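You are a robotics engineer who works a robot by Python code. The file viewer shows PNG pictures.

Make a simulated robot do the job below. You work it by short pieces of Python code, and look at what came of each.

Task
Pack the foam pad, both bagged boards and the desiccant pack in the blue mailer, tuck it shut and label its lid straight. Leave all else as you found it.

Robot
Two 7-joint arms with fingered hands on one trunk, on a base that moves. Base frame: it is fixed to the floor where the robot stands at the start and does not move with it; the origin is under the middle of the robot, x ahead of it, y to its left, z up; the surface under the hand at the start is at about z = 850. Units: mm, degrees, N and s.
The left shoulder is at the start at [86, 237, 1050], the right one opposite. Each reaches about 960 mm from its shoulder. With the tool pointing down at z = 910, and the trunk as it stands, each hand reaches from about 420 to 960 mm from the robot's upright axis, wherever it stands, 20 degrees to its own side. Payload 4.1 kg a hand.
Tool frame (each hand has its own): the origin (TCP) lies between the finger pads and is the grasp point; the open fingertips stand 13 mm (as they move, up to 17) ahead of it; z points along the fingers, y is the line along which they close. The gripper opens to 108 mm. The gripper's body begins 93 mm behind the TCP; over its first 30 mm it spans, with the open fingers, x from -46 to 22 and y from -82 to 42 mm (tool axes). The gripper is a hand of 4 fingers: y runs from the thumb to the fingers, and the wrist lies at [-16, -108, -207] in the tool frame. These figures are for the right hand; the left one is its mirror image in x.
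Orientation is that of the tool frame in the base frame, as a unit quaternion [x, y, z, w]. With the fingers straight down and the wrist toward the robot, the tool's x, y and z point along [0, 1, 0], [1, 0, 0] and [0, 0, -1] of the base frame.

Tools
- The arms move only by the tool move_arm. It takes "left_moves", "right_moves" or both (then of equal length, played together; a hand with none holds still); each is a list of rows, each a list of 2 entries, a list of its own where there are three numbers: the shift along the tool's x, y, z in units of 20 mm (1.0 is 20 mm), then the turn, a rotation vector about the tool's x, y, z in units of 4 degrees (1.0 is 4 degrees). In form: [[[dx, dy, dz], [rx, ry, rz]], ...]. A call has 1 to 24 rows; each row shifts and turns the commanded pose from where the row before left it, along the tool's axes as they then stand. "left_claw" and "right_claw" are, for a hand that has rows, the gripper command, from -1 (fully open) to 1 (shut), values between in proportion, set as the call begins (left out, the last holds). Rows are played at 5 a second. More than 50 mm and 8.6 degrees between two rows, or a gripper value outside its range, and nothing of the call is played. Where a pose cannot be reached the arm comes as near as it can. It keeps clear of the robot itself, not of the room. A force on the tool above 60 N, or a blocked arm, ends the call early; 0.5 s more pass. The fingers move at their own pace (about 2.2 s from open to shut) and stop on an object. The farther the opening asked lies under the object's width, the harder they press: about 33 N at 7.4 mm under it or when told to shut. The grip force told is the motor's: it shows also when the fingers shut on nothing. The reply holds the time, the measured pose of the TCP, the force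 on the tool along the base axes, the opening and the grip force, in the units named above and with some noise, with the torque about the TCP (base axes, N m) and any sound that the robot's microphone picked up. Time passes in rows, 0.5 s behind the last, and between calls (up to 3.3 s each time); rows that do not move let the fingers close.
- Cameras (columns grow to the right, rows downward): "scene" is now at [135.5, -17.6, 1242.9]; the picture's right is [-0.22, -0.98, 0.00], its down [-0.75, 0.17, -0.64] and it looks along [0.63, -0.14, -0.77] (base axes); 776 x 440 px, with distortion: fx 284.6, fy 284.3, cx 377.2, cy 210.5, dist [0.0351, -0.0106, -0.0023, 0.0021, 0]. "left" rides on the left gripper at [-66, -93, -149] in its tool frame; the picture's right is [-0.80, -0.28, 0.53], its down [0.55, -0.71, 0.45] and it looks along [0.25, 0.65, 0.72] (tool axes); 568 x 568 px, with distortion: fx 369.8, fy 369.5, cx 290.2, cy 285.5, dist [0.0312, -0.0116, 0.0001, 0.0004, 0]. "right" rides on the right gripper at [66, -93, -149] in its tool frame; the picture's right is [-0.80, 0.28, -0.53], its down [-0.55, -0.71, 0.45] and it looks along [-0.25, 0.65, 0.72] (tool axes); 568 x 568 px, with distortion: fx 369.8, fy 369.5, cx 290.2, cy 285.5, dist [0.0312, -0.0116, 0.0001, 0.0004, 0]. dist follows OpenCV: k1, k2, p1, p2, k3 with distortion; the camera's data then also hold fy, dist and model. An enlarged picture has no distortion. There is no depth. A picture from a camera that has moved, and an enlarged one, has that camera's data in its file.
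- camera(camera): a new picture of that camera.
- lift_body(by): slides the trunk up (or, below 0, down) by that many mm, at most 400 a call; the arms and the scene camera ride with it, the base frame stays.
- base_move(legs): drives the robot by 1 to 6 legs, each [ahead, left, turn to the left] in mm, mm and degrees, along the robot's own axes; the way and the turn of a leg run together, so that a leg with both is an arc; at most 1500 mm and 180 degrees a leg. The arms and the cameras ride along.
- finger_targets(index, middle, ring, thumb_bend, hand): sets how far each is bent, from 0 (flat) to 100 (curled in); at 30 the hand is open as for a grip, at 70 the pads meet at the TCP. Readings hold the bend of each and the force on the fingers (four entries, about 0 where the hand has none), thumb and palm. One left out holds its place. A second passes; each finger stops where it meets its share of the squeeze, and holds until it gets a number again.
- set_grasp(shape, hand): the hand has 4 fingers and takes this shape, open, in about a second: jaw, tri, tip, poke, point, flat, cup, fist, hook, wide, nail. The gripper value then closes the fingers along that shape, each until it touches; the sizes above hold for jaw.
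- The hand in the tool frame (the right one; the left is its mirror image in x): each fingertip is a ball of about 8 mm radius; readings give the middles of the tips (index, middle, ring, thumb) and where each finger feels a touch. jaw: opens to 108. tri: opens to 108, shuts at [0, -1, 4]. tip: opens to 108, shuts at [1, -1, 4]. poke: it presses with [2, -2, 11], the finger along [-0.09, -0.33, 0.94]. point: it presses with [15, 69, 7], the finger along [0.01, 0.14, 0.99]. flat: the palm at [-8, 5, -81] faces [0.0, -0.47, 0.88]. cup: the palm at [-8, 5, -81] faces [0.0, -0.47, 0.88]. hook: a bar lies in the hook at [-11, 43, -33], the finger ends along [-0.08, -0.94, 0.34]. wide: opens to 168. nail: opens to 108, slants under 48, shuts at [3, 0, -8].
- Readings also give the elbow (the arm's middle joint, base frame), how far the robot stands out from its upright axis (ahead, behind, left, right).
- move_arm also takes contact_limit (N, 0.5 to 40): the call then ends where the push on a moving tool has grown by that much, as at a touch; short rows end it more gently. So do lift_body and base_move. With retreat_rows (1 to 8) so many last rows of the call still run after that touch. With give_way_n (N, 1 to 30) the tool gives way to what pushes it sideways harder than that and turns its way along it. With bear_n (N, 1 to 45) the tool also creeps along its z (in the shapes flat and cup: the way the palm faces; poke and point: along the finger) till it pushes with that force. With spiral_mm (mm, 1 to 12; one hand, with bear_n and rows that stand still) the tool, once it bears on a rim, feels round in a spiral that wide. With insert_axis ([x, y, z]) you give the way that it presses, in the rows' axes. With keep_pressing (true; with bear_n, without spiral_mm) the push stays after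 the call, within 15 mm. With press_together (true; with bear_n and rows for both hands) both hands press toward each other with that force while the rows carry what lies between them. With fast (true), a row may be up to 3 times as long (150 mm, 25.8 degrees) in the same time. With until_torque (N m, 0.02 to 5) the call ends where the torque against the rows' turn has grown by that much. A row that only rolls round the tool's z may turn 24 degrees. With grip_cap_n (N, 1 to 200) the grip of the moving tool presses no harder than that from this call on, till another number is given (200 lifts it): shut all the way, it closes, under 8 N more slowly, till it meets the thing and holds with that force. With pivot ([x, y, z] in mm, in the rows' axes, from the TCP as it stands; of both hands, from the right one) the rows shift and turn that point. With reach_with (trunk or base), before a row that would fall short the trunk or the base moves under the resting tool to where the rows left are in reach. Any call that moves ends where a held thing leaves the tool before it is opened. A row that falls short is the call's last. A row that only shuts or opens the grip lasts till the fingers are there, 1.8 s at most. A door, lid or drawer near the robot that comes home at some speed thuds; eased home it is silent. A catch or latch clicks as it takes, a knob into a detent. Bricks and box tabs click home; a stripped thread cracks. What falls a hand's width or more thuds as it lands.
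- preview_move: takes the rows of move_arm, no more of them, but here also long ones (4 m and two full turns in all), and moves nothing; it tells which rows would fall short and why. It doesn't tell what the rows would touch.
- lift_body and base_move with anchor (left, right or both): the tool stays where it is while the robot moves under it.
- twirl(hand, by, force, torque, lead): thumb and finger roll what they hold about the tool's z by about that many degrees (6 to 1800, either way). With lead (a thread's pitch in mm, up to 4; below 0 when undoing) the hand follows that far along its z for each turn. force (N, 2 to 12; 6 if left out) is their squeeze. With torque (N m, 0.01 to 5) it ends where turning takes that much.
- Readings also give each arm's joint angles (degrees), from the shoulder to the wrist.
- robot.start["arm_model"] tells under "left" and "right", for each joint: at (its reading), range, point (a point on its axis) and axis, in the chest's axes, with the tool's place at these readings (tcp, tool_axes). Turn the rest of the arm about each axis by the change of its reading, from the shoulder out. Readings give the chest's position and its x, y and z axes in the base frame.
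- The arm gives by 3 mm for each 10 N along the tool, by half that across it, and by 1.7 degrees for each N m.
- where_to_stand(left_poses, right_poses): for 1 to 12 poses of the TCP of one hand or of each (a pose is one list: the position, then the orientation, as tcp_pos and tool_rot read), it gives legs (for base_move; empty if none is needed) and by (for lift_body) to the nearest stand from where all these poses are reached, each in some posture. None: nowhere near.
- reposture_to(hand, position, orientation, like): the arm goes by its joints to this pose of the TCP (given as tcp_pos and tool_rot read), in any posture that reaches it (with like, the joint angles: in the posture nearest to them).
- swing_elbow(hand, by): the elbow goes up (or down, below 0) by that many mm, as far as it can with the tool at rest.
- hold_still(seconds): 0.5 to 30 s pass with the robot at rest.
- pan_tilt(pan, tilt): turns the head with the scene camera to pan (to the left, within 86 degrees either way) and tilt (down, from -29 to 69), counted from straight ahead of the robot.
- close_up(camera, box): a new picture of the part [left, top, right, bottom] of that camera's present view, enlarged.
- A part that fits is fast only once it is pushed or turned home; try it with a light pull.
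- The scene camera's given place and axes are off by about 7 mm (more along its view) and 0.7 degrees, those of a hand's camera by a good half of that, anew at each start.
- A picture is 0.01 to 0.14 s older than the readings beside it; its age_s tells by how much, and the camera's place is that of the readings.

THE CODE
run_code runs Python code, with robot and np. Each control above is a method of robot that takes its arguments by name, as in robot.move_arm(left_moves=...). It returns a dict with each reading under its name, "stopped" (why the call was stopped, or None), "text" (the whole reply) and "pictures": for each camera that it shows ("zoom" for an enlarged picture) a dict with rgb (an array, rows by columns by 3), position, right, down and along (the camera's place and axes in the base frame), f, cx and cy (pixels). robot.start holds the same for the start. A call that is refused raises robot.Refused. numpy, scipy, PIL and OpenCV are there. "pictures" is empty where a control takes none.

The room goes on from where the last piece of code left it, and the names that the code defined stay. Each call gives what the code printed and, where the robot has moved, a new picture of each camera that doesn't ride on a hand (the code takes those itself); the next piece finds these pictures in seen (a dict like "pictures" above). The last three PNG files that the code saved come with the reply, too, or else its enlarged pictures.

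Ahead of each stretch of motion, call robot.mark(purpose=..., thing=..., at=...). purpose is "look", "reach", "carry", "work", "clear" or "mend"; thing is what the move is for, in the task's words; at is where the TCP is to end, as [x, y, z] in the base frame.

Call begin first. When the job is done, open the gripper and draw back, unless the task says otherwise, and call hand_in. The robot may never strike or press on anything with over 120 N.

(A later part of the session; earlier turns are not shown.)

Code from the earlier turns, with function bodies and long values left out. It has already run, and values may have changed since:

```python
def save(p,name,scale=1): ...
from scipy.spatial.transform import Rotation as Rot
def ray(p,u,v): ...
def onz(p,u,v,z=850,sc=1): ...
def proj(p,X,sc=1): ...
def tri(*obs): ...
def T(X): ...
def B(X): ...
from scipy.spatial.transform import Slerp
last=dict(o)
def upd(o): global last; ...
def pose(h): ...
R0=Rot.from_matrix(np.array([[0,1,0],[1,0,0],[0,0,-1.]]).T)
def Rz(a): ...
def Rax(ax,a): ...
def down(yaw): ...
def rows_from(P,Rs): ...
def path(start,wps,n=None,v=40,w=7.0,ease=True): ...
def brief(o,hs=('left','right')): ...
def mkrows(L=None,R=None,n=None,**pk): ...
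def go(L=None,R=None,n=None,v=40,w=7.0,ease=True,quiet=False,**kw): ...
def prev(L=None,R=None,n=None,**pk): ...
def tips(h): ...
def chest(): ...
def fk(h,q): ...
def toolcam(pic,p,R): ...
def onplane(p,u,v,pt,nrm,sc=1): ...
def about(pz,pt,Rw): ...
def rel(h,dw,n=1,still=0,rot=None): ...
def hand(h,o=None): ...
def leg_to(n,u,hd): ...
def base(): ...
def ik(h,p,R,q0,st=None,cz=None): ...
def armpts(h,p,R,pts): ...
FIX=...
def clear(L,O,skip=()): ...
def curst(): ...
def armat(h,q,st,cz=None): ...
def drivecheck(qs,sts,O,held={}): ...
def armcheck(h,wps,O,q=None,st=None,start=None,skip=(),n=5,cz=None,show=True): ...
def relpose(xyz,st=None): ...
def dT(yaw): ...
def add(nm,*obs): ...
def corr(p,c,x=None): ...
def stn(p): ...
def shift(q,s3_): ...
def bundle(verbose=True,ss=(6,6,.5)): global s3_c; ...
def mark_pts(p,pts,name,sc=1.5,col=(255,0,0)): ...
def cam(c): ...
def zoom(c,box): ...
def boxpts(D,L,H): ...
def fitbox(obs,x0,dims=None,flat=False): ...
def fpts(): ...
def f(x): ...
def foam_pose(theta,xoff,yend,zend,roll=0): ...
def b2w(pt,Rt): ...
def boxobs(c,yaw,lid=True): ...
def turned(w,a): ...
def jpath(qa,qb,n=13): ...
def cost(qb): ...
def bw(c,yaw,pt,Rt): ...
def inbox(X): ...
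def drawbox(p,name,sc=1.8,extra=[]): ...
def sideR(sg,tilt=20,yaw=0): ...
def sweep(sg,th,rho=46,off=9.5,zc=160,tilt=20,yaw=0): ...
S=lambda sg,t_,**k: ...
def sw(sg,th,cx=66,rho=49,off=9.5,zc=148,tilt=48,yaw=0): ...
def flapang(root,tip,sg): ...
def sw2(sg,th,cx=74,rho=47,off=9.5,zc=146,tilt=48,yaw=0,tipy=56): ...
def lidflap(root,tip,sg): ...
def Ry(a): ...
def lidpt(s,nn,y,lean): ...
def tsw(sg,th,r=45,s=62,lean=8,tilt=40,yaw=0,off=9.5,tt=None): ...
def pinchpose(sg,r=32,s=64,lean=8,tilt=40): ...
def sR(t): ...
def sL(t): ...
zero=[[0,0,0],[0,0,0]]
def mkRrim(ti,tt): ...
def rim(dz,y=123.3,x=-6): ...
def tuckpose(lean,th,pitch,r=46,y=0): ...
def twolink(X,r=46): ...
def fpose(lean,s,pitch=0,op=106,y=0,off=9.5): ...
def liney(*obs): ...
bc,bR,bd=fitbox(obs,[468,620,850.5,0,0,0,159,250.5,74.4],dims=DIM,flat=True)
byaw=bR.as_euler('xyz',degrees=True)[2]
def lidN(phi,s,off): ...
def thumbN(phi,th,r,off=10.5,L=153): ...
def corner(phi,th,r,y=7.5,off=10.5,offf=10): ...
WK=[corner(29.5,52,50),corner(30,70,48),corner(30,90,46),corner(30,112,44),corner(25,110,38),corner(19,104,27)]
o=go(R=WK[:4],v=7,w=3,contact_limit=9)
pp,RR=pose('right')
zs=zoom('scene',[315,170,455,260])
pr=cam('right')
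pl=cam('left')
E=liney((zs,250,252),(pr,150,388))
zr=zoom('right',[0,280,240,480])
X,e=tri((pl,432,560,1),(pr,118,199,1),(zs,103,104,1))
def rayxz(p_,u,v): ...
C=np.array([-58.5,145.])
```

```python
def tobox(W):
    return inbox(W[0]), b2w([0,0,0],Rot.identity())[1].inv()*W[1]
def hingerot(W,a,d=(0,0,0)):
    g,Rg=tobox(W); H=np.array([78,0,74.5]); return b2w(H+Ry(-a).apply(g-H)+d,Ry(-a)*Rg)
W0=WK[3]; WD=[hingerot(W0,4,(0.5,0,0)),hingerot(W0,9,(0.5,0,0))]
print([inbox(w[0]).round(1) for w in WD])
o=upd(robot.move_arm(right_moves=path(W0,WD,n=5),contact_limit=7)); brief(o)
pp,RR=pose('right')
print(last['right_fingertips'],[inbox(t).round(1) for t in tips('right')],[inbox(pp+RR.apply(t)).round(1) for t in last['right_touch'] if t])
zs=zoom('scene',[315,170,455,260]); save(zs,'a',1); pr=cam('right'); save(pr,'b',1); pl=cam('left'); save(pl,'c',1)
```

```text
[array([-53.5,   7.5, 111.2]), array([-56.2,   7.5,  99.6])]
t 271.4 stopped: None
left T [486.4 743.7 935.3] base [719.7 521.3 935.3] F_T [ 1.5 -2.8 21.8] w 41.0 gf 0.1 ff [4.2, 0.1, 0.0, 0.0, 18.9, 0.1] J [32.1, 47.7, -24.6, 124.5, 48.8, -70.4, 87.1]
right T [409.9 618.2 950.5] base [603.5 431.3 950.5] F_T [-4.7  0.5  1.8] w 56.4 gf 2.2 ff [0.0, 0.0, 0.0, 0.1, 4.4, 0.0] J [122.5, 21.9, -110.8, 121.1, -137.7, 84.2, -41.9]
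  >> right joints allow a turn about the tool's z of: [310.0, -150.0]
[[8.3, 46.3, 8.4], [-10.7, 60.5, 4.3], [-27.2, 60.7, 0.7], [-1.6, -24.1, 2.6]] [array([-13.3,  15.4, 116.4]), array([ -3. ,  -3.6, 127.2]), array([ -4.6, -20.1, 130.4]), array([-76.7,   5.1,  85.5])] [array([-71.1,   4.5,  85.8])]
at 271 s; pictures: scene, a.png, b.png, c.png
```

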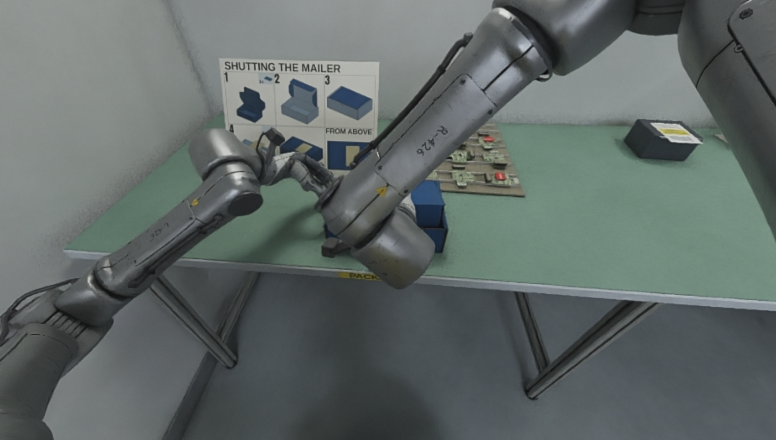

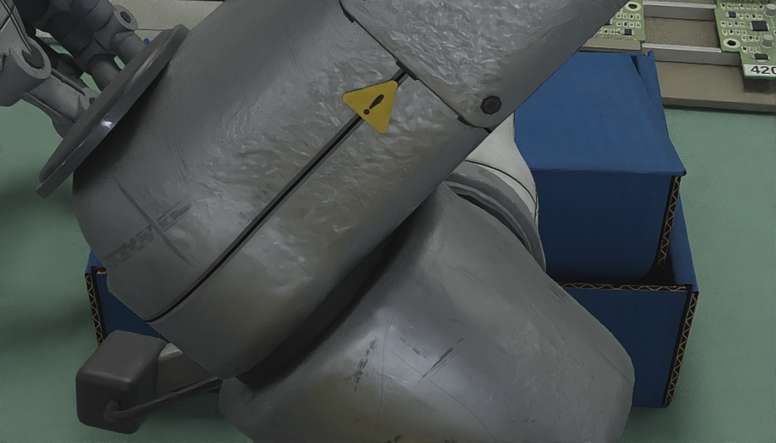

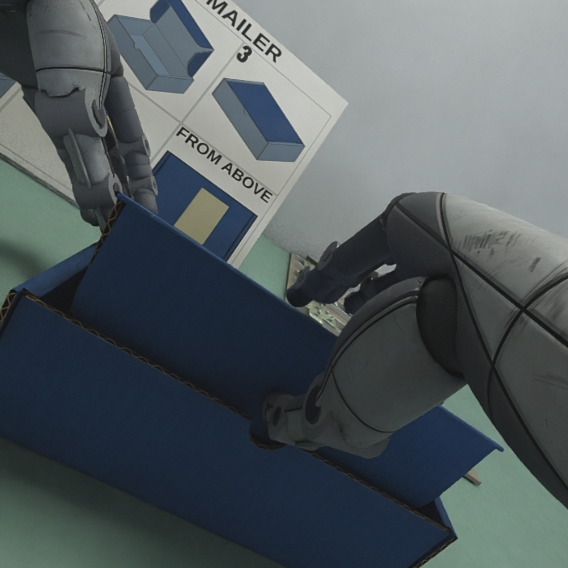

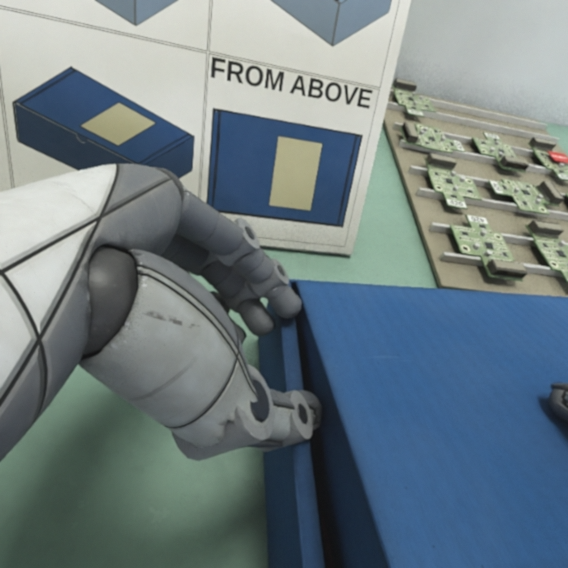

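```python
def fp(phi,s,pitch,y=7.5,off=10,tip=(0,43,4.5)):
    F=lidN(phi,s,off); Rt=Ry(-pitch)*R0; tcp=np.array([F[0],0,F[1]])-Rt.apply(tip); tcp[1]=y
    return b2w(tcp,Rt)
W0=WD[-1]
WE=[fp(17.5,106,25),fp(11,118,13),fp(4,126,4),fp(0.5,127,2)]
print([inbox(w[0]).round(1) for w in WE])
robot.mark(purpose='work',thing='lid of the blue mailer (pressed shut)',at=list(WE[-1][0]))
o=upd(robot.move_arm(right_moves=path(W0,WE,v=8,w=4),right_claw=1-2*70/168,contact_limit=9)); brief(o)
pp,RR=pose('right')
print(last['right_fingertips'],[inbox(t).round(1) for t in tips('right')],[inbox(pp+RR.apply(t)).round(1) for t in last['right_touch'] if t])
zs=zoom('scene',[315,170,455,260]); save(zs,'a',1); pr=cam('right'); save(pr,'b',1); pl=cam('left'); save(pl,'c',1)
```

```text
[array([-61. ,   7.5, 101.8]), array([-78.8,   7.5, 101.5]), array([-90.2,   7.5,  94.8]), array([-92. ,   7.5,  88.6])]
t 273.9 stopped: stopped in row 10 (right hand): the force on the tool changed by as much as was asked; the commanded pose now lies on the row's line, as far along as the tool got
left T [486.9 743.2 935.6] base [720.  520.6 935.6] F_T [-0.2  1.6  2.3] w 39.9 gf 0.1 ff [2.7, 0.0, 0.0, 0.0, 11.4, 0.0] J [32.2, 47.9, -24.3, 124.6, 49.6, -70.7, 86.9]
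right T [382.6 618.2 950.5] base [578.  441.  950.5] F_T [ 1.9 -1.1  2.9] w 69.7 gf 0.1 ff [0.0, 3.1, 0.1, 0.0, 0.1, 0.0] J [124.0, 31.2, -108.0, 114.3, -113.6, 63.1, -63.3]
  >> right joints allow a turn about the tool's z of: [360.0, -50.0]
  >> stopped in row 10 (right hand): the force on the tool changed by as much as was asked; the commanded pose now lies on the row's line, as far along as the tool got
[[8.9, 41.4, 3.7], [-9.9, 40.8, 4.2], [-26.8, 42.5, -0.1], [-5.0, -43.0, 3.5]] [array([-43.1,  16.8, 101.5]), array([-43.6,  -2. , 100.9]), array([-42.4, -18.9, 105.4]), array([-126.8,    2.7,   91.2])] [array([-43.3,  -3.5,  91.9])]
at 274 s; pictures: scene, a.png, b.png, c.png
```

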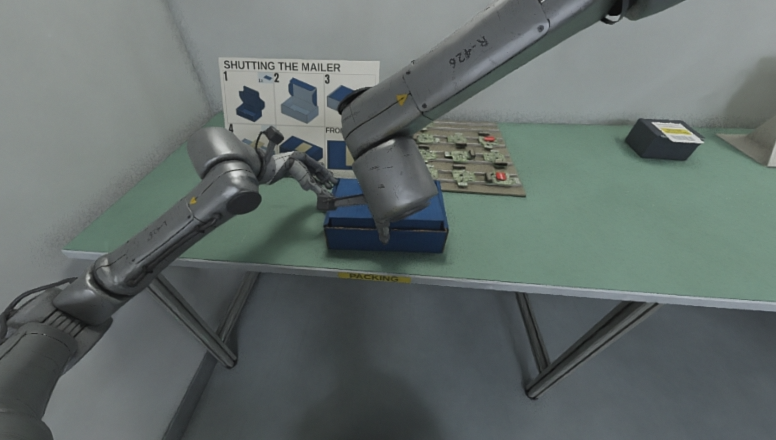

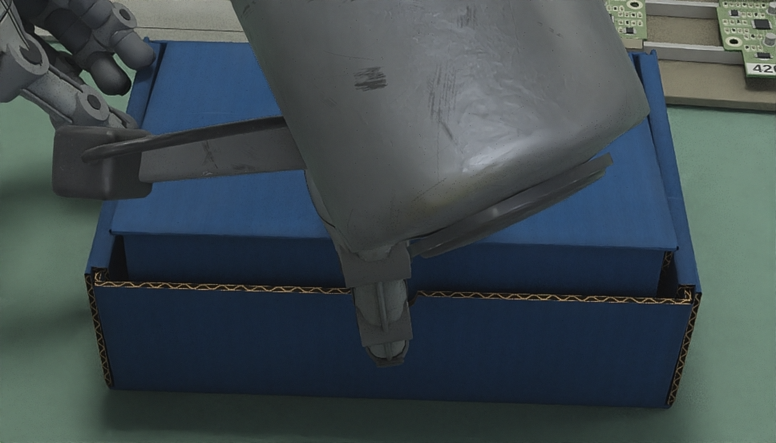

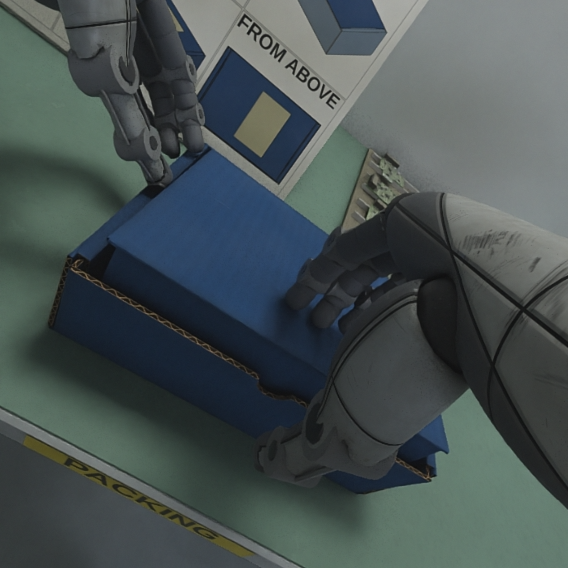

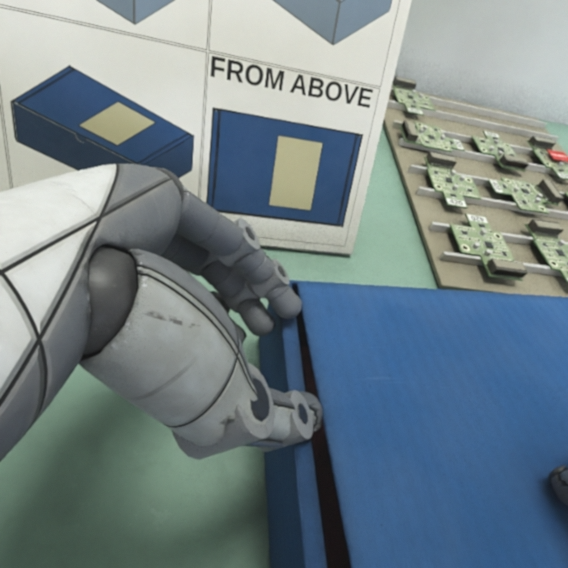

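```python
WE=[fp(3,127,3),fp(-1.0,127,1)]
o=go(R=WE,v=5,w=3,contact_limit=10)
brief(o,['left'])
pp,RR=pose('right')
print(last['right_fingertips'],[inbox(t).round(1) for t in tips('right')],[inbox(pp+RR.apply(t)).round(1) for t in last['right_touch'] if t])
zs=zoom('scene',[315,170,455,260]); save(zs,'a',1); pr=cam('right'); save(pr,'b',1); pl=cam('left'); save(pl,'c',1)
```

```text
t 275.5 stopped: None
right T [373.9 617.2 935.8] base [569.5 443.2 935.8] F_T [-1.3  0.7  0.3] w 69.7 gf 0.1 ff [0.0, 1.0, 0.0, 0.1, 0.0, 0.1] J [121.6, 32.2, -107.9, 111.8, -107.9, 59.9, -69.4]
  >> right joints allow a turn about the tool's z of: [360.0, -50.0]
t 275.5 stopped: None
left T [486.8 743.5 936.1] base [720.  520.9 936.1] F_T [-0.5 -0.2  2.3] w 38.6 gf 0.0 ff [3.1, 0.1, 0.0, 0.0, 0.0, 0.0] J [32.1, 47.9, -24.4, 124.8, 49.1, -70.7, 87.1]
  >> right joints allow a turn about the tool's z of: [360.0, -50.0]
[[8.9, 41.4, 3.7], [-9.9, 40.8, 4.2], [-26.8, 42.5, -0.1], [-5.0, -43.0, 3.5]] [array([-51.9,  15.9,  82.2]), array([-52.5,  -2.9,  81.6]), array([-50.9, -19.8,  85.8]), array([-136.3,    2.3,   81.2])] [array([-52.2,  -6.8,  73.1])]
at 276 s; pictures: scene, a.png, b.png, c.png
```

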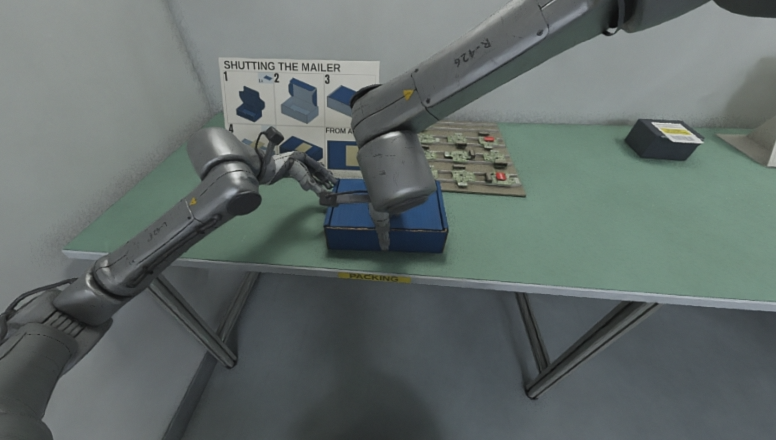

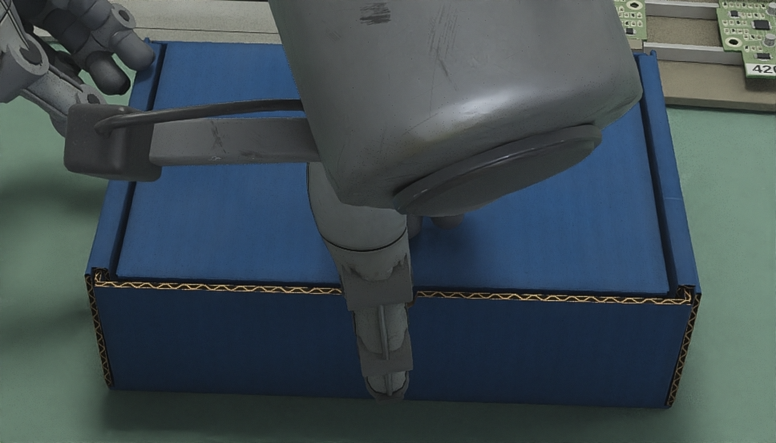

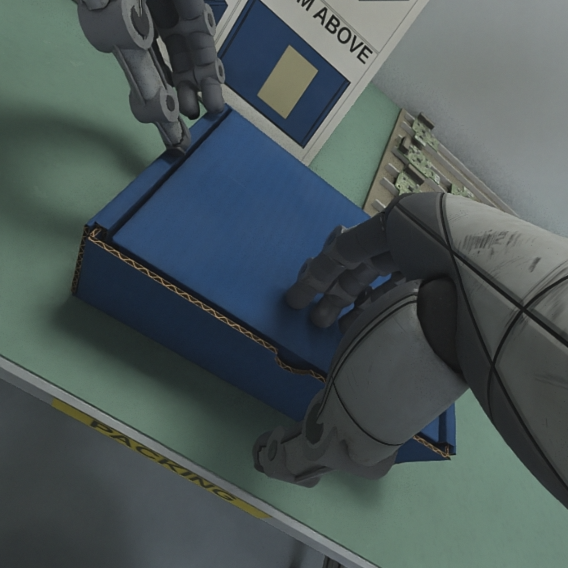

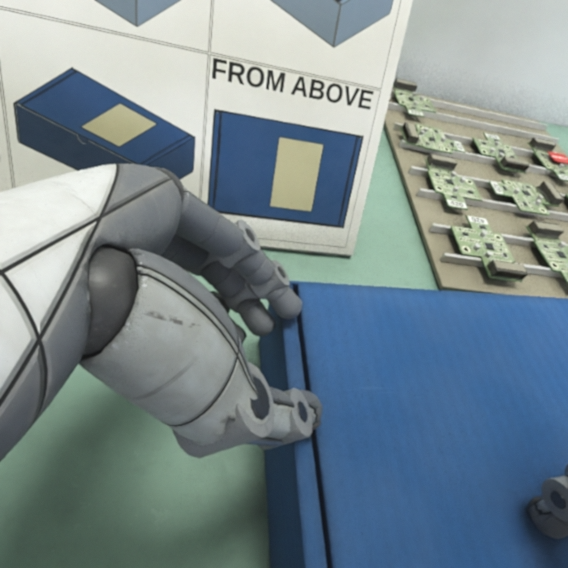

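```python
o=upd(robot.move_arm(right_moves=rel('right',[0,0,-7],5),contact_limit=6)); brief(o)
pp,RR=pose('right')
print(last['right_fingertips'],[inbox(t).round(1) for t in tips('right')],[inbox(pp+RR.apply(t)).round(1) for t in last['right_touch'] if t])
zs=zoom('scene',[315,170,455,260]); save(zs,'a',1); pr=cam('right'); save(pr,'b',1)
```

```text
t 277.0 stopped: stopped in row 5 (right hand): the force on the tool changed by as much as was asked; the commanded pose now lies on the row's line, as far along as the tool got
left T [487.1 743.4 935.8] base [720.2 520.7 935.8] F_T [0.3 0.6 1.2] w 40.1 gf 0.1 ff [1.0, 0.1, 0.0, 0.0, 0.2, 0.1] J [32.2, 47.9, -24.4, 124.7, 49.3, -70.8, 87.1]
right T [375.2 617.7 934.6] base [570.9 443.2 934.6] F_T [-0.5 -0.3  0.8] w 70.4 gf 0.0 ff [0.2, 1.8, 0.1, 0.0, 0.0, 0.0] J [121.7, 32.0, -107.9, 112.1, -108.5, 60.4, -68.7]
  >> right joints allow a turn about the tool's z of: [360.0, -50.0]
  >> stopped in row 5 (right hand): the force on the tool changed by as much as was asked; the commanded pose now lies on the row's line, as far along as the tool got
[[8.9, 41.4, 3.7], [-9.6, 43.4, 5.7], [-26.8, 42.5, -0.1], [-5.0, -43.0, 3.5]] [array([-50.5,  16.4,  81.2]), array([-48.5,  -2.1,  79.2]), array([-49.6, -19.4,  84.9]), array([-135. ,    2.7,   79.7])] [array([-49.1,  -6.6,  71.8])]
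at 277 s; pictures: scene, a.png, b.png
```

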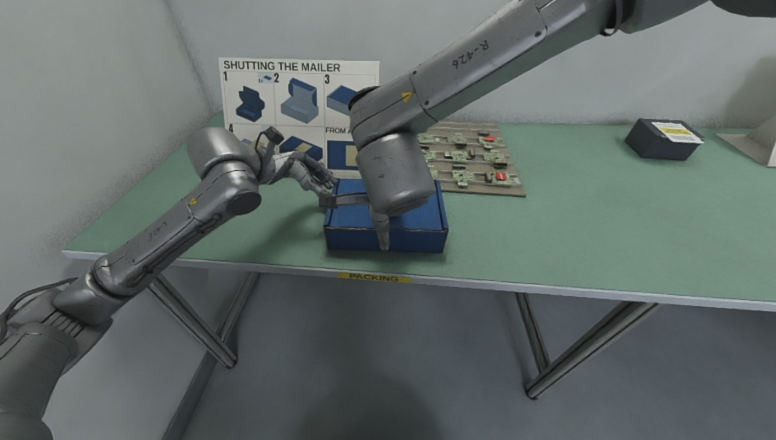

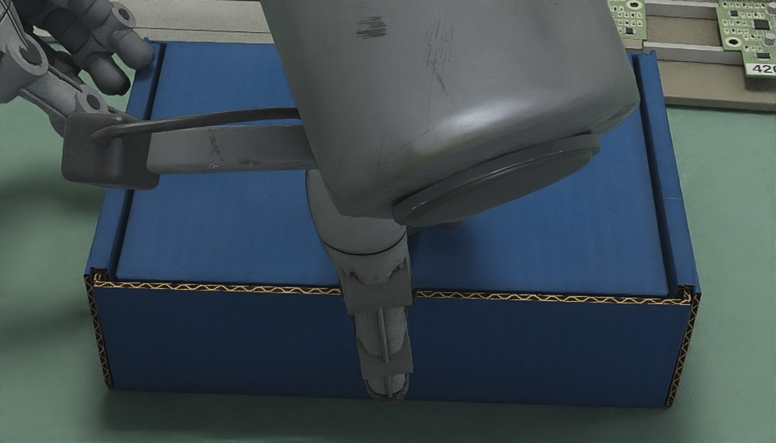

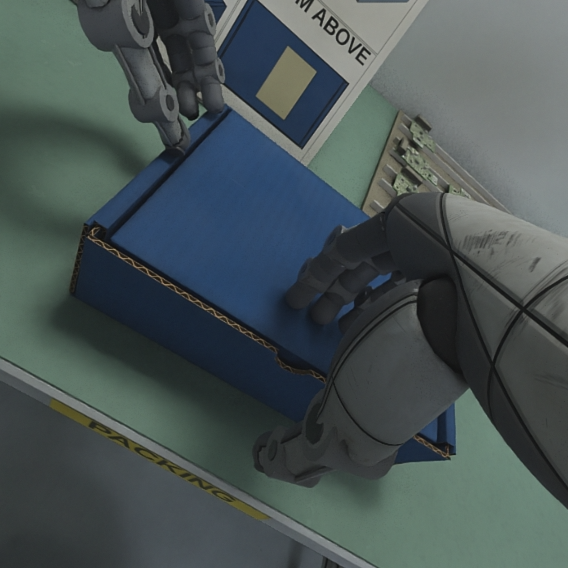

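```python
gR,RgR=tobox(pose('right')); gL,RgL=tobox(pose('left'))
WR=[b2w(gR+[0,0,25],RgR),b2w(gR+[0,-50,85],RgR)]
WL=[b2w(gL+[0,8,25],RgL),b2w(gL+[-5,25,85],sL(50))]
robot.mark(purpose='clear',thing='blue mailer',at=list(WR[-1][0]))
o=go(L=WL,R=WR,v=22)
zs=zoom('scene',[315,170,455,260]); save(zs,'a',1); pr=cam('right'); save(pr,'b',1); pl=cam('left'); save(pl,'c',1)
```

```text
t 278.7 stopped: None
left T [ 481.8  768.7 1020.3] base [ 724.3  546.3 1020.3] F_T [1.2 0.6 0.6] w 40.1 gf 0.1 ff [0.0, 0.0, 0.0, 0.0, 0.1, 0.0] J [39.1, 55.9, -19.0, 125.8, 63.0, -71.9, 75.3]
right T [ 376.5  567.9 1020.2] base [ 554.3  396.2 1020.2] F_T [-0.4 -0.1 -0.2] w 70.4 gf 0.1 ff [0.0, 0.0, 0.0, 0.0, 0.1, 0.0] J [127.4, 45.5, -106.7, 114.9, -98.7, 60.0, -82.8]
  >> left joints allow a turn about the tool's z of: [220.0, -110.0]
  >> right joints allow a turn about the tool's z of: [360.0, -60.0]
at 279 s; pictures: scene, a.png, b.png, c.png
```

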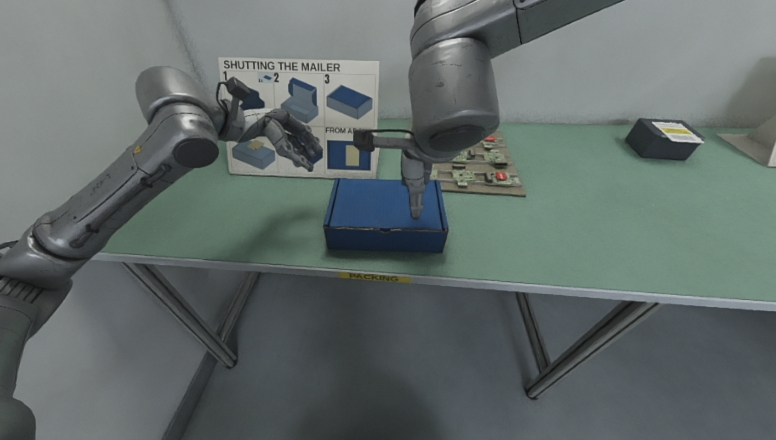

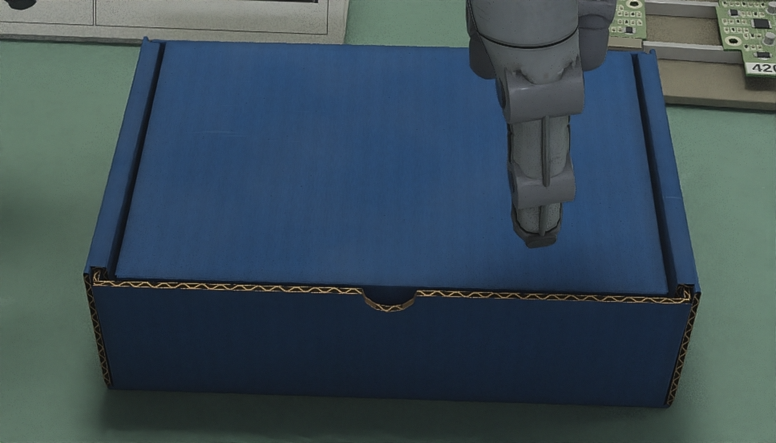

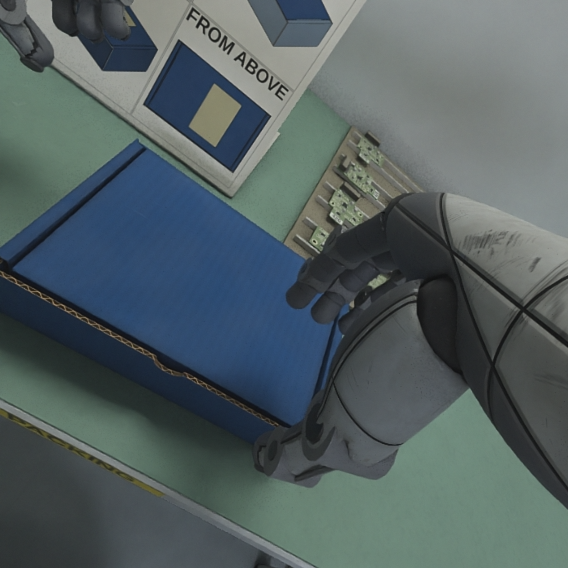

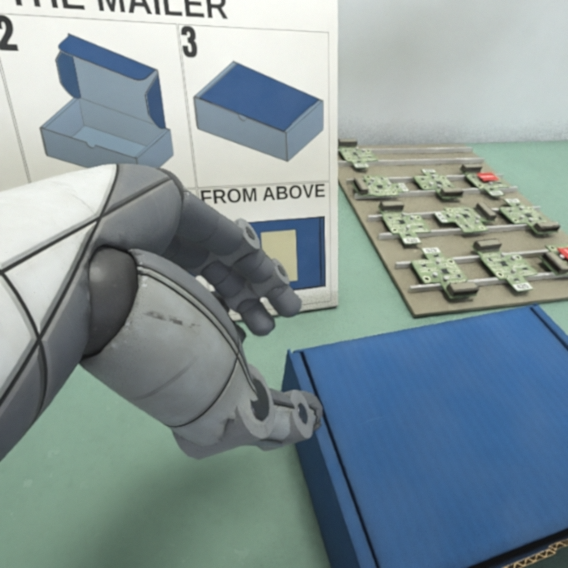

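```python
z1=zoom('scene',[222,122,384,182]); save(z1,'a',1)
z2=zoom('scene',[610,100,720,175]); save(z2,'b',1)
z3=zoom('right',[130,25,310,205]); save(z3,'c',1)
print(FIX)
```

```text
[('table', array([690.,   0., 830.]), Rotation.from_matrix(array([[1., 0., 0.],
                            [0., 1., 0.],
                            [0., 0., 1.]])), array([ 357., 1350.,   20.])), ('wallL', array([   0., 1450., 1000.]), Rotation.from_matrix(array([[1., 0., 0.],
                            [0., 1., 0.],
                            [0., 0., 1.]])), array([2000.,  100., 1000.])), ('rack', array([830., 415., 865.]), Rotation.from_matrix(array([[1., 0., 0.],
                            [0., 1., 0.],
                            [0., 0., 1.]])), array([225., 170.,  18.])), ('cardL', array([800., 840., 980.]), Rotation.from_matrix(array([[1., 0., 0.],
                            [0., 1., 0.],
                            [0., 0., 1.]])), array([ 70., 170., 130.])), ('cardR', array([ 880., -720.,  980.]), Rotation.from_matrix(array([[1., 0., 0.],
                            [0., 1., 0.],
                            [0., 0., 1.]])), array([100., 200., 130.])), ('disp', array([ 860., -190.,  892.]), Rotation.from_matrix(array([[1., 0., 0.],
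                            [0., 1., 0.],
                            [0., 0., 1.]])), array([62., 62., 43.])), ('tray', array([ 530., -660.,  880.]), Rotation.from_matrix(array([[1., 0., 0.],
                            [0., 1., 0.],
                            [0., 0., 1.]])), array([150., 190.,  30.]))]
at 279 s; pictures: a.png, b.png, c.png
```

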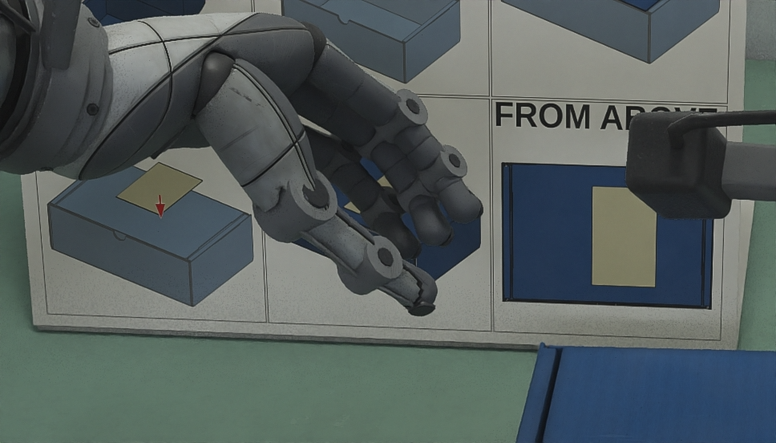

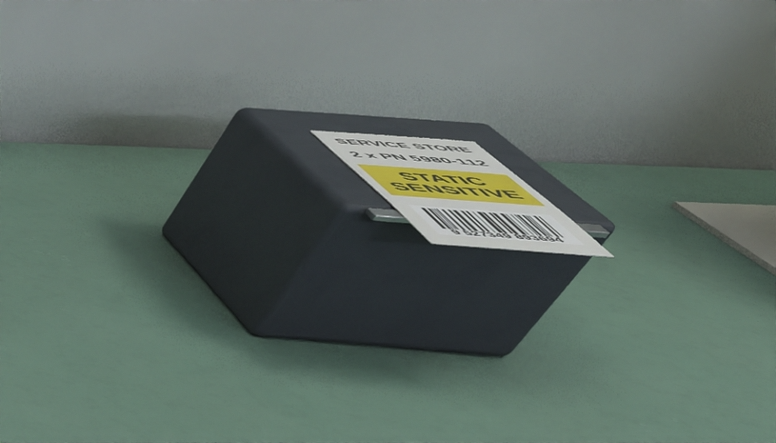

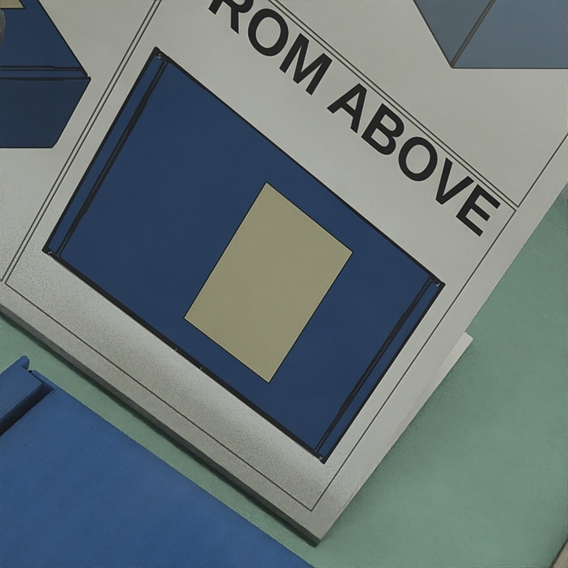

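```python
import cv2
from PIL import Image
src=np.float32([[157,47],[445,284],[324,463],[42,249]]); dst=np.float32([[79.5,125.25],[79.5,-125.25],[-79.5,-125.25],[-79.5,125.25]])
Hm=cv2.getPerspectiveTransform(src,dst)
lab=cv2.perspectiveTransform(np.float32([[[266,182],[353,252],[270,383],[184,317],[201,367]]]),Hm)[0]; print(lab, lab[:4].mean(0))
H2=cv2.getPerspectiveTransform(src,np.float32([[40,40],[40+751,40],[40+751,40+477],[40,40+477]]))
Image.fromarray(cv2.warpPerspective(z3['rgb'],H2,(831,557))).save('a.png')
z4=zoom('left',[170,10,345,185]); save(z4,'b',1)
z5=zoom('right',[10,0,200,110]); save(z5,'c',1)
```

```text
[[ 55.5  18.4]
 [ 55.9 -58.1]
 [-56.1 -59.2]
 [-56.1  17.8]
 [-77.9 -11.1]] [ -0.2 -20.3]
at 279 s; pictures: a.png, b.png, c.png
```

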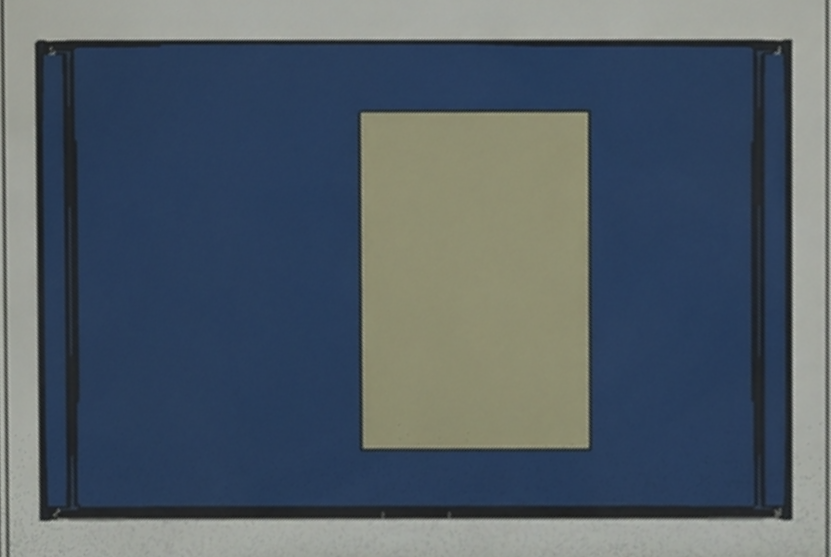

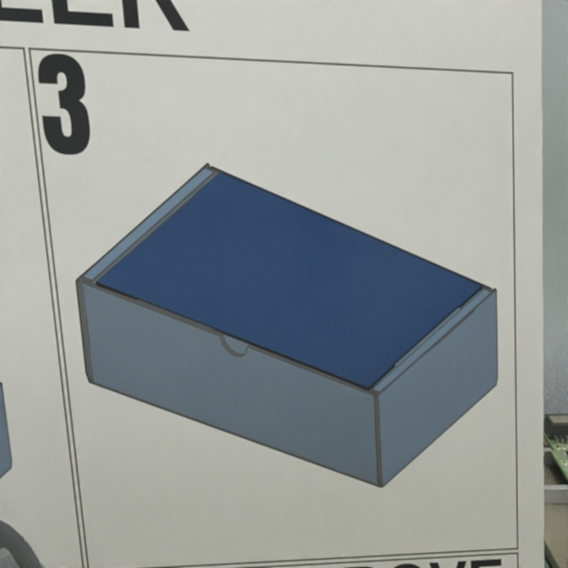

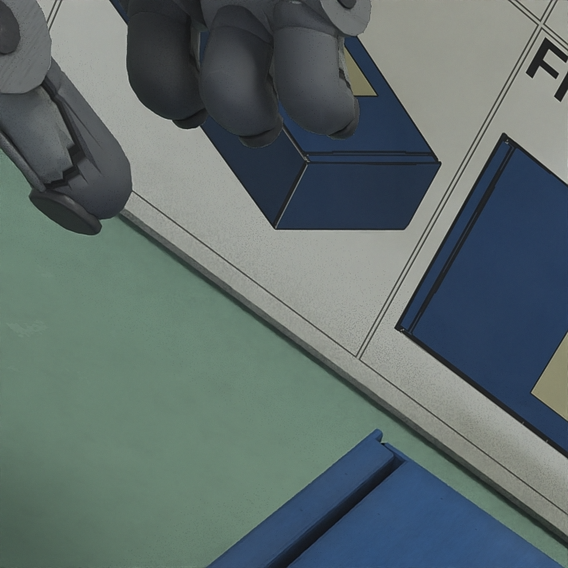

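```python
RU=Rot.from_matrix(np.array([[0,-1,0],[0,0,-1],[1,0,0]],float).T)   # palm up: z=+n, y=down
def Tw(pt,Rt): return B(np.array(pt,float)), Rz(-20.9)*Rt
def follow(h,q,start,wps,st,n=8,O=O,skip=(),show=True,cz=None):
    a=start; worst=0; cl=(1e9,)
    for b in wps:
        for f in np.linspace(0,1,n+1)[1:]:
            p_=np.array(a[0])+(np.array(b[0])-np.array(a[0]))*f; R_=Slerp([0,1],Rot.concatenate([a[1],b[1]]))(f)
            q,e,pts=ik(h,p_,R_,q,st,cz); worst=max(worst,e); cl=min(cl,clear(armpts(h,p_,R_,pts),O,skip))
        if show: print('  ',T(b[0]).round(0),q.round(0),round(worst,1),'elbow',T(pts[3]).round(0),cl)
        a=b
    return q,worst
qR=np.array(last['right_joint angles'])
HS=Rot.from_matrix(np.array([[0,0,1],[0,-1,0],[1,0,0]],float).T) # handshake
for st in ([-60,120,0],[-100,60,0],[-60,220,0]):
    print(st); p0,R0_,_=armat('right',qR,st); print('start',T(p0))
    mid=Tw([600,-60,1010],Ry(45)*HS); pre=Tw([700,-183,940],Rz(-4.5)*RU); gr=Tw([784,-189,924.5],Rz(-4.5)*RU)
    q,w=follow('right',qR,(p0,R0_),[mid,pre,gr],st,skip=('disp',))
```

```text
[-60, 120, 0]
start [ 458.3  103.2 1022.8]
   [ 600.  -60. 1010.] [ 116.   44. -111.  103. -111.   91.    6.] 0.0 elbow [ 350. -208. 1336.] (149, 'fing', 'table')
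   [ 700. -183.  940.] [  84.   66.  -90.  100. -139.   50.   82.] 0.0 elbow [ 300. -379. 1195.] (8, 'fing', 'table')
   [ 784. -189.  924.] [  83.   57.  -92.   78. -132.   40.   71.] 0.0 elbow [ 338. -338. 1174.] (-8, 'fing', 'table')
[-100, 60, 0]
start [ 418.3   43.2 1022.8]
   [ 600.  -60. 1010.] [ 115.   34. -110.   90. -108.   90.    2.] 0.0 elbow [ 329. -208. 1323.] (149, 'fing', 'table')
   [ 700. -183.  940.] [  86.   56.  -90.   91. -137.   52.   82.] 0.0 elbow [ 304. -387. 1187.] (8, 'fing', 'table')
   [ 784. -189.  924.] [  84.   47.  -90.   67. -129.   41.   68.] 0.0 elbow [ 333. -341. 1161.] (-8, 'fing', 'table')
[-60, 220, 0]
start [ 458.3  203.2 1022.8]
   [ 600.  -60. 1010.] [ 114.   58. -113.  109. -119.   87.    0.] 0.0 elbow [ 313. -196. 1330.] (149, 'fing', 'table')
   [ 700. -183.  940.] [  81.   76.  -92.   95. -134.   38.   72.] 0.0 elbow [ 251. -321. 1199.] (8, 'fing', 'table')
   [ 784. -189.  924.] [  81.   65.  -95.   73. -122.   29.   58.] 0.0 elbow [ 305. -277. 1178.] (-8, 'fing', 'table')
at 279 s; pictures: none, as the robot has not moved
```

```python
qG=q
pl_=Tw([428,592,951],Rz(2.1)*Ry(16)*RU)
qL=np.array(last['left_joint angles'])
for st in ([-60,220,0],[-100,300,0],[-150,400,0],[-150,500,0],[-150,580,0],[-200,450,0],[-100,330,20]):
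    print(st)
    carryA=Tw([620,-60,1010],RU); qc,_=follow('right',qG,gr,[Tw([690,-183,960],RU),carryA],[-60,220,0],show=False)
    p0,R0_,_=armat('right',qc,st)
    q2,w=follow('right',qc,(p0,R0_),[Tw([440,592,1010],RU),pl_],st,skip=('mailer','lid','tuck'))
    p0,R0_,_=armat('left',qL,st)
    q3,w=follow('left',qL,(p0,R0_),[Tw([500,605,935],Rz(2)*sL(65))],st,skip=('mailer','lid','tuck'))
```

```text
[-60, 220, 0]
   [ 440.  592. 1010.] [ 123.  -22.  -84.   50. -114.   83.  101.] 2.9 elbow [ 253.  290. 1228.] (78, 'fing', 'table')
   [428. 592. 951.] [ 119.  -22.  -87.   46. -100.   77.   94.] 2.9 elbow [ 265.  285. 1209.] (32, 'fing', 'table')
   [500. 605. 935.] [ 10.  72.  -2. 124.  72. -64.  49.] 0.0 elbow [  80.  821. 1018.] (77, 'fing', 'rack')
[-100, 300, 0]
   [ 440.  592. 1010.] [ 107.  -10.  -74.   70. -134.   95.  100.] 0.0 elbow [ 298.  289. 1191.] (78, 'fing', 'table')
   [428. 592. 951.] [ 100.   -9.  -71.   67. -126.   92.   93.] 0.0 elbow [ 310.  276. 1154.] (32, 'fing', 'table')
   [500. 605. 935.] [ 25.  66. -17. 125.  62. -68.  59.] 0.0 elbow [ 113.  873. 1000.] (80, 'fing', 'rack')
[-150, 400, 0]
   [ 440.  592. 1010.] [ 102.    6.  -78.   87. -133.   94.  101.] 0.0 elbow [ 297.  292. 1202.] (78, 'fing', 'table')
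   [428. 592. 951.] [  96.    7.  -75.   83. -124.   90.   93.] 0.0 elbow [ 305.  276. 1164.] (32, 'fing', 'table')
   [500. 605. 935.] [ 40.  54. -30. 120.  52. -74.  68.] 0.0 elbow [152. 911. 980.] (80, 'fing', 'rack')
[-150, 500, 0]
   [ 440.  592. 1010.] [  99.   20.  -79.  104. -133.   95.  105.] 0.0 elbow [ 315.  299. 1213.] (78, 'fing', 'table')
   [428. 592. 951.] [  93.   21.  -77.  100. -123.   89.   97.] 0.0 elbow [ 320.  281. 1176.] (32, 'fing', 'table')
   [500. 605. 935.] [ 47.  44. -39. 120.  43. -79.  77.] 0.0 elbow [205. 951. 967.] (80, 'fing', 'rack')
[-150, 580, 0]
   [ 440.  592. 1010.] [  97.   32.  -80.  116. -134.   94.  105.] 0.0 elbow [ 312.  300. 1220.] (78, 'fing', 'table')
   [428. 592. 951.] [  92.   33.  -79.  111. -123.   87.   97.] 0.0 elbow [ 314.  283. 1188.] (32, 'fing', 'table')
   [500. 605. 935.] [ 52.  35. -45. 117.  38. -83.  83.] 0.0 elbow [241. 972. 964.] (77, 'fore', 'table')
[-200, 450, 0]
   [ 440.  592. 1010.] [ 100.   14.  -79.   89. -134.   89.   98.] 0.0 elbow [ 261.  287. 1205.] (78, 'fing', 'table')
   [428. 592. 951.] [  94.   15.  -77.   84. -123.   85.   89.] 0.0 elbow [ 266.  274. 1170.] (32, 'fing', 'table')
   [500. 605. 935.] [ 48.  46. -36. 110.  49. -74.  68.] 0.0 elbow [153. 913. 981.] (80, 'fing', 'rack')
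[-100, 330, 20]
   [ 440.  592. 1010.] [ 100.   15.  -79.   94. -129.  107.  113.] 0.0 elbow [ 392.  328. 1204.] (53, 'fing', 'rack')
   [428. 592. 951.] [  93.   17.  -75.   92. -122.  100.  109.] 0.0 elbow [ 407.  308. 1163.] (32, 'fing', 'table')
   [500. 605. 935.] [ 52.  41. -40. 111.  57. -72.  56.] 0.0 elbow [114. 858. 981.] (80, 'fing', 'rack')
at 279 s; pictures: none, as the robot has not moved
```

```python
for st in ([-100,300,0],[-90,330,0]):
    print(st); p0,R0_,_=armat('right',qR,st); print('start',T(p0))
    mid=Tw([580,20,1020],Ry(45)*HS); pre=Tw([700,-183,945],Rz(-4.5)*RU); gr=Tw([784,-189,924.5],Rz(-4.5)*RU)
    q,w=follow('right',qR,(p0,R0_),[mid,pre,gr,Tw([690,-183,960],RU),Tw([560,200,1020],RU),Tw([440,560,1010],RU),pl_],st,skip=('disp','mailer','lid','tuck'))
O=FIX+boxobs(bc,byaw)[:1]
drivecheck({'left':qL,'right':qR},[curst(),[-95,315,0]],O)
print(robot.where_to_stand(right_poses=[list(gr[0])+list(gr[1].as_quat()),list(pl_[0])+list(pl_[1].as_quat())],left_poses=[list(Tw([500,605,935],Rz(2)*sL(65))[0])+list(Tw([500,605,935],Rz(2)*sL(65))[1].as_quat())]))
print(curst(),leg_to(-95,315,0),last['stands out'])
```

```text
[-100, 300, 0]
start [ 418.3  283.2 1022.8]
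   [ 580.   20. 1020.] [ 114.   57. -113.  105. -118.   86.   -3.] 0.0 elbow [ 274. -111. 1332.] (159, 'fing', 'table')
   [ 700. -183.  945.] [  80.   76.  -96.   77. -114.   24.   48.] 0.0 elbow [ 209. -243. 1196.] (13, 'fing', 'table')
   [ 784. -189.  924.] [ 74.  62. -91.  52. -87.  20.  17.] 0.0 elbow [ 267. -198. 1138.] (-8, 'fing', 'table')
   [ 690. -183.  960.] [  79.   79.  -94.   78. -102.   21.   33.] 0.0 elbow [ 190. -256. 1197.] (-8, 'fing', 'table')
   [ 560.  200. 1020.] [  91.   50.  -78.  116. -135.   81.   91.] 0.0 elbow [ 324. -105. 1213.] (-8, 'fing', 'table')
   [ 440.  560. 1010.] [ 103.   -5.  -73.   78. -136.   99.  101.] 0.0 elbow [ 318.  260. 1185.] (-8, 'fing', 'table')
   [428. 592. 951.] [  98.  -10.  -69.   68. -128.   93.   92.] 0.0 elbow [ 311.  274. 1144.] (-8, 'fing', 'table')
[-90, 330, 0]
start [ 428.3  313.2 1022.8]
   [ 580.   20. 1020.] [ 114.   62. -114.  108. -120.   85.   -4.] 0.0 elbow [ 267. -107. 1331.] (159, 'fing', 'table')
   [ 700. -183.  945.] [  80.   78.  -99.   76. -107.   20.   41.] 0.0 elbow [ 205. -222. 1199.] (13, 'fing', 'table')
   [ 784. -189.  924.] [ 72.  65. -90.  51. -80.  19.   8.] 0.0 elbow [ 264. -181. 1134.] (-8, 'fing', 'table')
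   [ 690. -183.  960.] [ 77.  82. -95.  77. -93.  18.  22.] 0.0 elbow [ 184. -236. 1195.] (-8, 'fing', 'table')
   [ 560.  200. 1020.] [  89.   55.  -77.  120. -136.   80.   90.] 0.0 elbow [ 318. -106. 1210.] (-8, 'fing', 'table')
   [ 440.  560. 1010.] [ 101.   -2.  -73.   86. -136.  102.  103.] 0.0 elbow [ 341.  267. 1181.] (-8, 'fing', 'table')
   [428. 592. 951.] [  96.   -6.  -69.   76. -129.   96.   95.] 0.0 elbow [ 336.  279. 1140.] (-8, 'fing', 'table')
left [-150.3  582.    -0.1] -> [-95, 315, 0] (91, 'fing', 'mailer', np.float64(0.2))
right [-150.3  582.    -0.1] -> [-95, 315, 0] (104, 'fing', 'mailer', np.float64(0.0))
{'stopped': None, 'text': 'legs: [[150.0, -225.0, 0.0]]\nby: 0.0', 'legs': [[150.0, -225.0, 0.0]], 'by': 0.0, 'pictures': {}}
[-150.3  582.    -0.1] [55.534030284390404, -266.92479901131577, 0.10000000000000142] [696.0, 289.0, 607.0, 387.0]
at 279 s; pictures: scene
```

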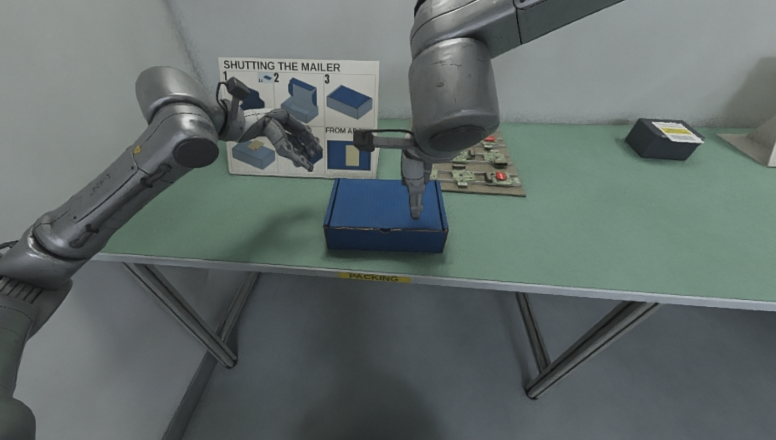

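```python
drivecheck({'left':qL,'right':qR},[curst(),[-80,335,0]],O)
robot.mark(purpose='reach',thing='label on the dispenser',at=list(gr[0]))
o=upd(robot.base_move(legs=[leg_to(-80,335,0)])); brief(o); print(curst())
p=cam('scene'); save(p,'a',1)
pts=[B([773,-150,924.5]),B([767,-226,924.5]),B([886,-159,924.5]),B([881,-235,924.5])]
uv=np.array([proj(p,x,1)[0] for x in pts]); print(uv)
c=uv.mean(0); z=zoom('scene',[int(c[0]-62),int(c[1]-28),int(c[0]+62),int(c[1]+45)]); mark_pts(z,pts,'b',1)
```

```text
left [-150.3  582.    -0.1] -> [-80, 335, 0] (91, 'fing', 'mailer', np.float64(0.2))
right [-150.3  582.    -0.1] -> [-80, 335, 0] (104, 'fing', 'mailer', np.float64(0.0))
t 280.7 stopped: None
left T [ 551.8  522.  1019.9] base [ 701.7  290.8 1019.9] F_T [0.4 0.  0.2] w 40.1 gf 0.0 ff [0.0, 0.1, 0.0, 0.0, 0.0, 0.1] J [39.0, 55.8, -19.0, 125.9, 62.6, -71.7, 75.2]
right T [ 448.2  320.6 1018.9] base [ 533.1  139.6 1018.9] F_T [ 0.6  0.6 -0.4] w 70.4 gf 0.0 ff [0.1, 0.0, 0.0, 0.1, 0.0, 0.1] J [127.5, 45.4, -106.7, 114.9, -98.6, 60.1, -82.8]
[-81.2 335.4  -0.2]
[[587.7 152.3]
 [620.2 154.5]
 [573.6 131.7]
 [602.5 133.2]]
at 281 s; pictures: scene, a.png, b.png
```

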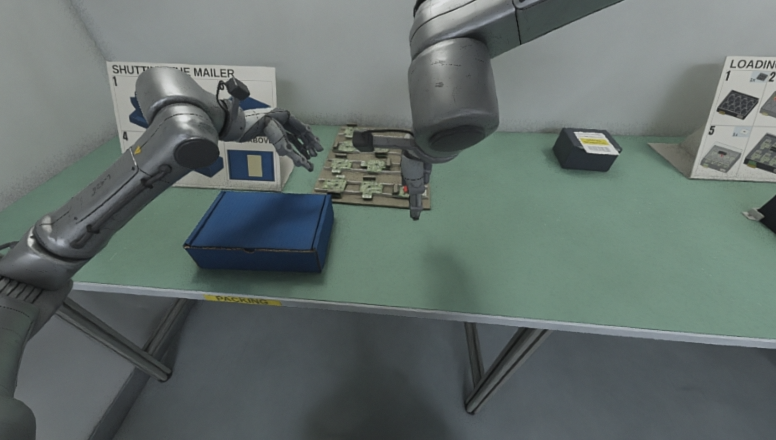

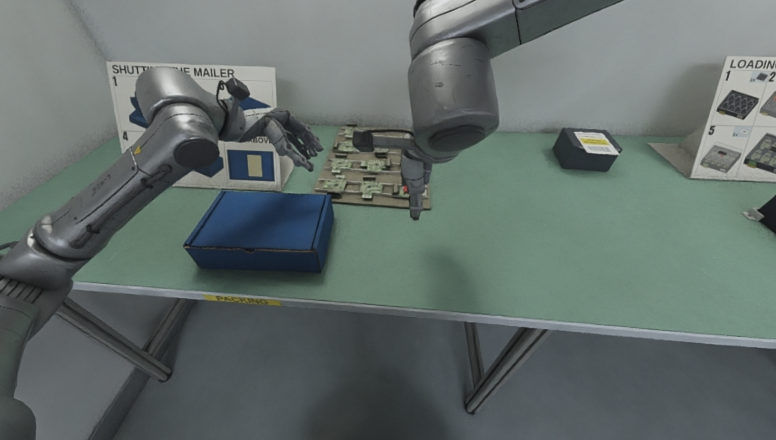

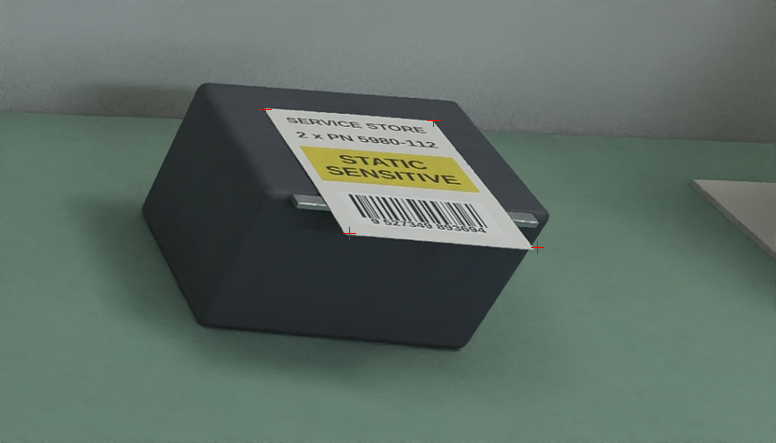

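```python
pre=Tw([722,-183.5,934],Rz(-4.5)*RU)
best=None
for pit in (35,45,55):
  for yw in (0,10,20,30):
    mid=Tw([585,60,1015],Rz(yw)*Ry(pit)*HS)
    tot=np.degrees((pose('right')[1].inv()*mid[1]).magnitude()+(mid[1].inv()*pre[1]).magnitude()); 
    if pit==45: print(pit,yw,round(tot,1))
mid=Tw([585,60,1015],Rz(10)*Ry(45)*HS)
WLh=[b2w(np.array([30,110,150]),sL(58))]
rr=path(pose('right'),[mid,pre],n=24,v=1000,ease=False)
lr=path(pose('left'),WLh,n=10); lr+=[zero]*(24-len(lr))
follow('right',np.array(last['right_joint angles']),pose('right'),[mid,pre],None,O=O); armcheck('left',WLh,O)
print(robot.preview_move(left_moves=lr,right_moves=rr)['text'])
```

```text
45 0 199.9
45 10 195.5
45 20 191.9
45 30 189.1
   [ 585.   60. 1015.] [ 114.   63. -112.  113. -124.   81.   -6.] 0.0 elbow [ 278. -108. 1330.] (154, 'fing', 'table')
   [ 722. -184.  934.] [  78.   77.  -98.   73. -104.   18.   38.] 0.0 elbow [ 226. -215. 1189.] (2, 'fing', 'table')
left T [ 493.4  724.6 1000.5] q [ 15.  72.   6. 121.  83. -69.  48.] err 0.0 elbow [  82.  936. 1023.] (70, 'fing', 'mailer')
every row is in reach
left fingertips at the last pose, as now bent (base frame): [[743.0, 481.0, 1003.0], [747.0, 496.0, 993.0], [753.0, 511.0, 988.0], [692.0, 508.0, 998.0]]
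right fingertips at the last pose, as now bent (base frame): [[609.0, -439.0, 891.0], [617.0, -423.0, 890.0], [621.0, -405.0, 890.0], [614.0, -426.0, 976.0]]
at 281 s; pictures: scene
```

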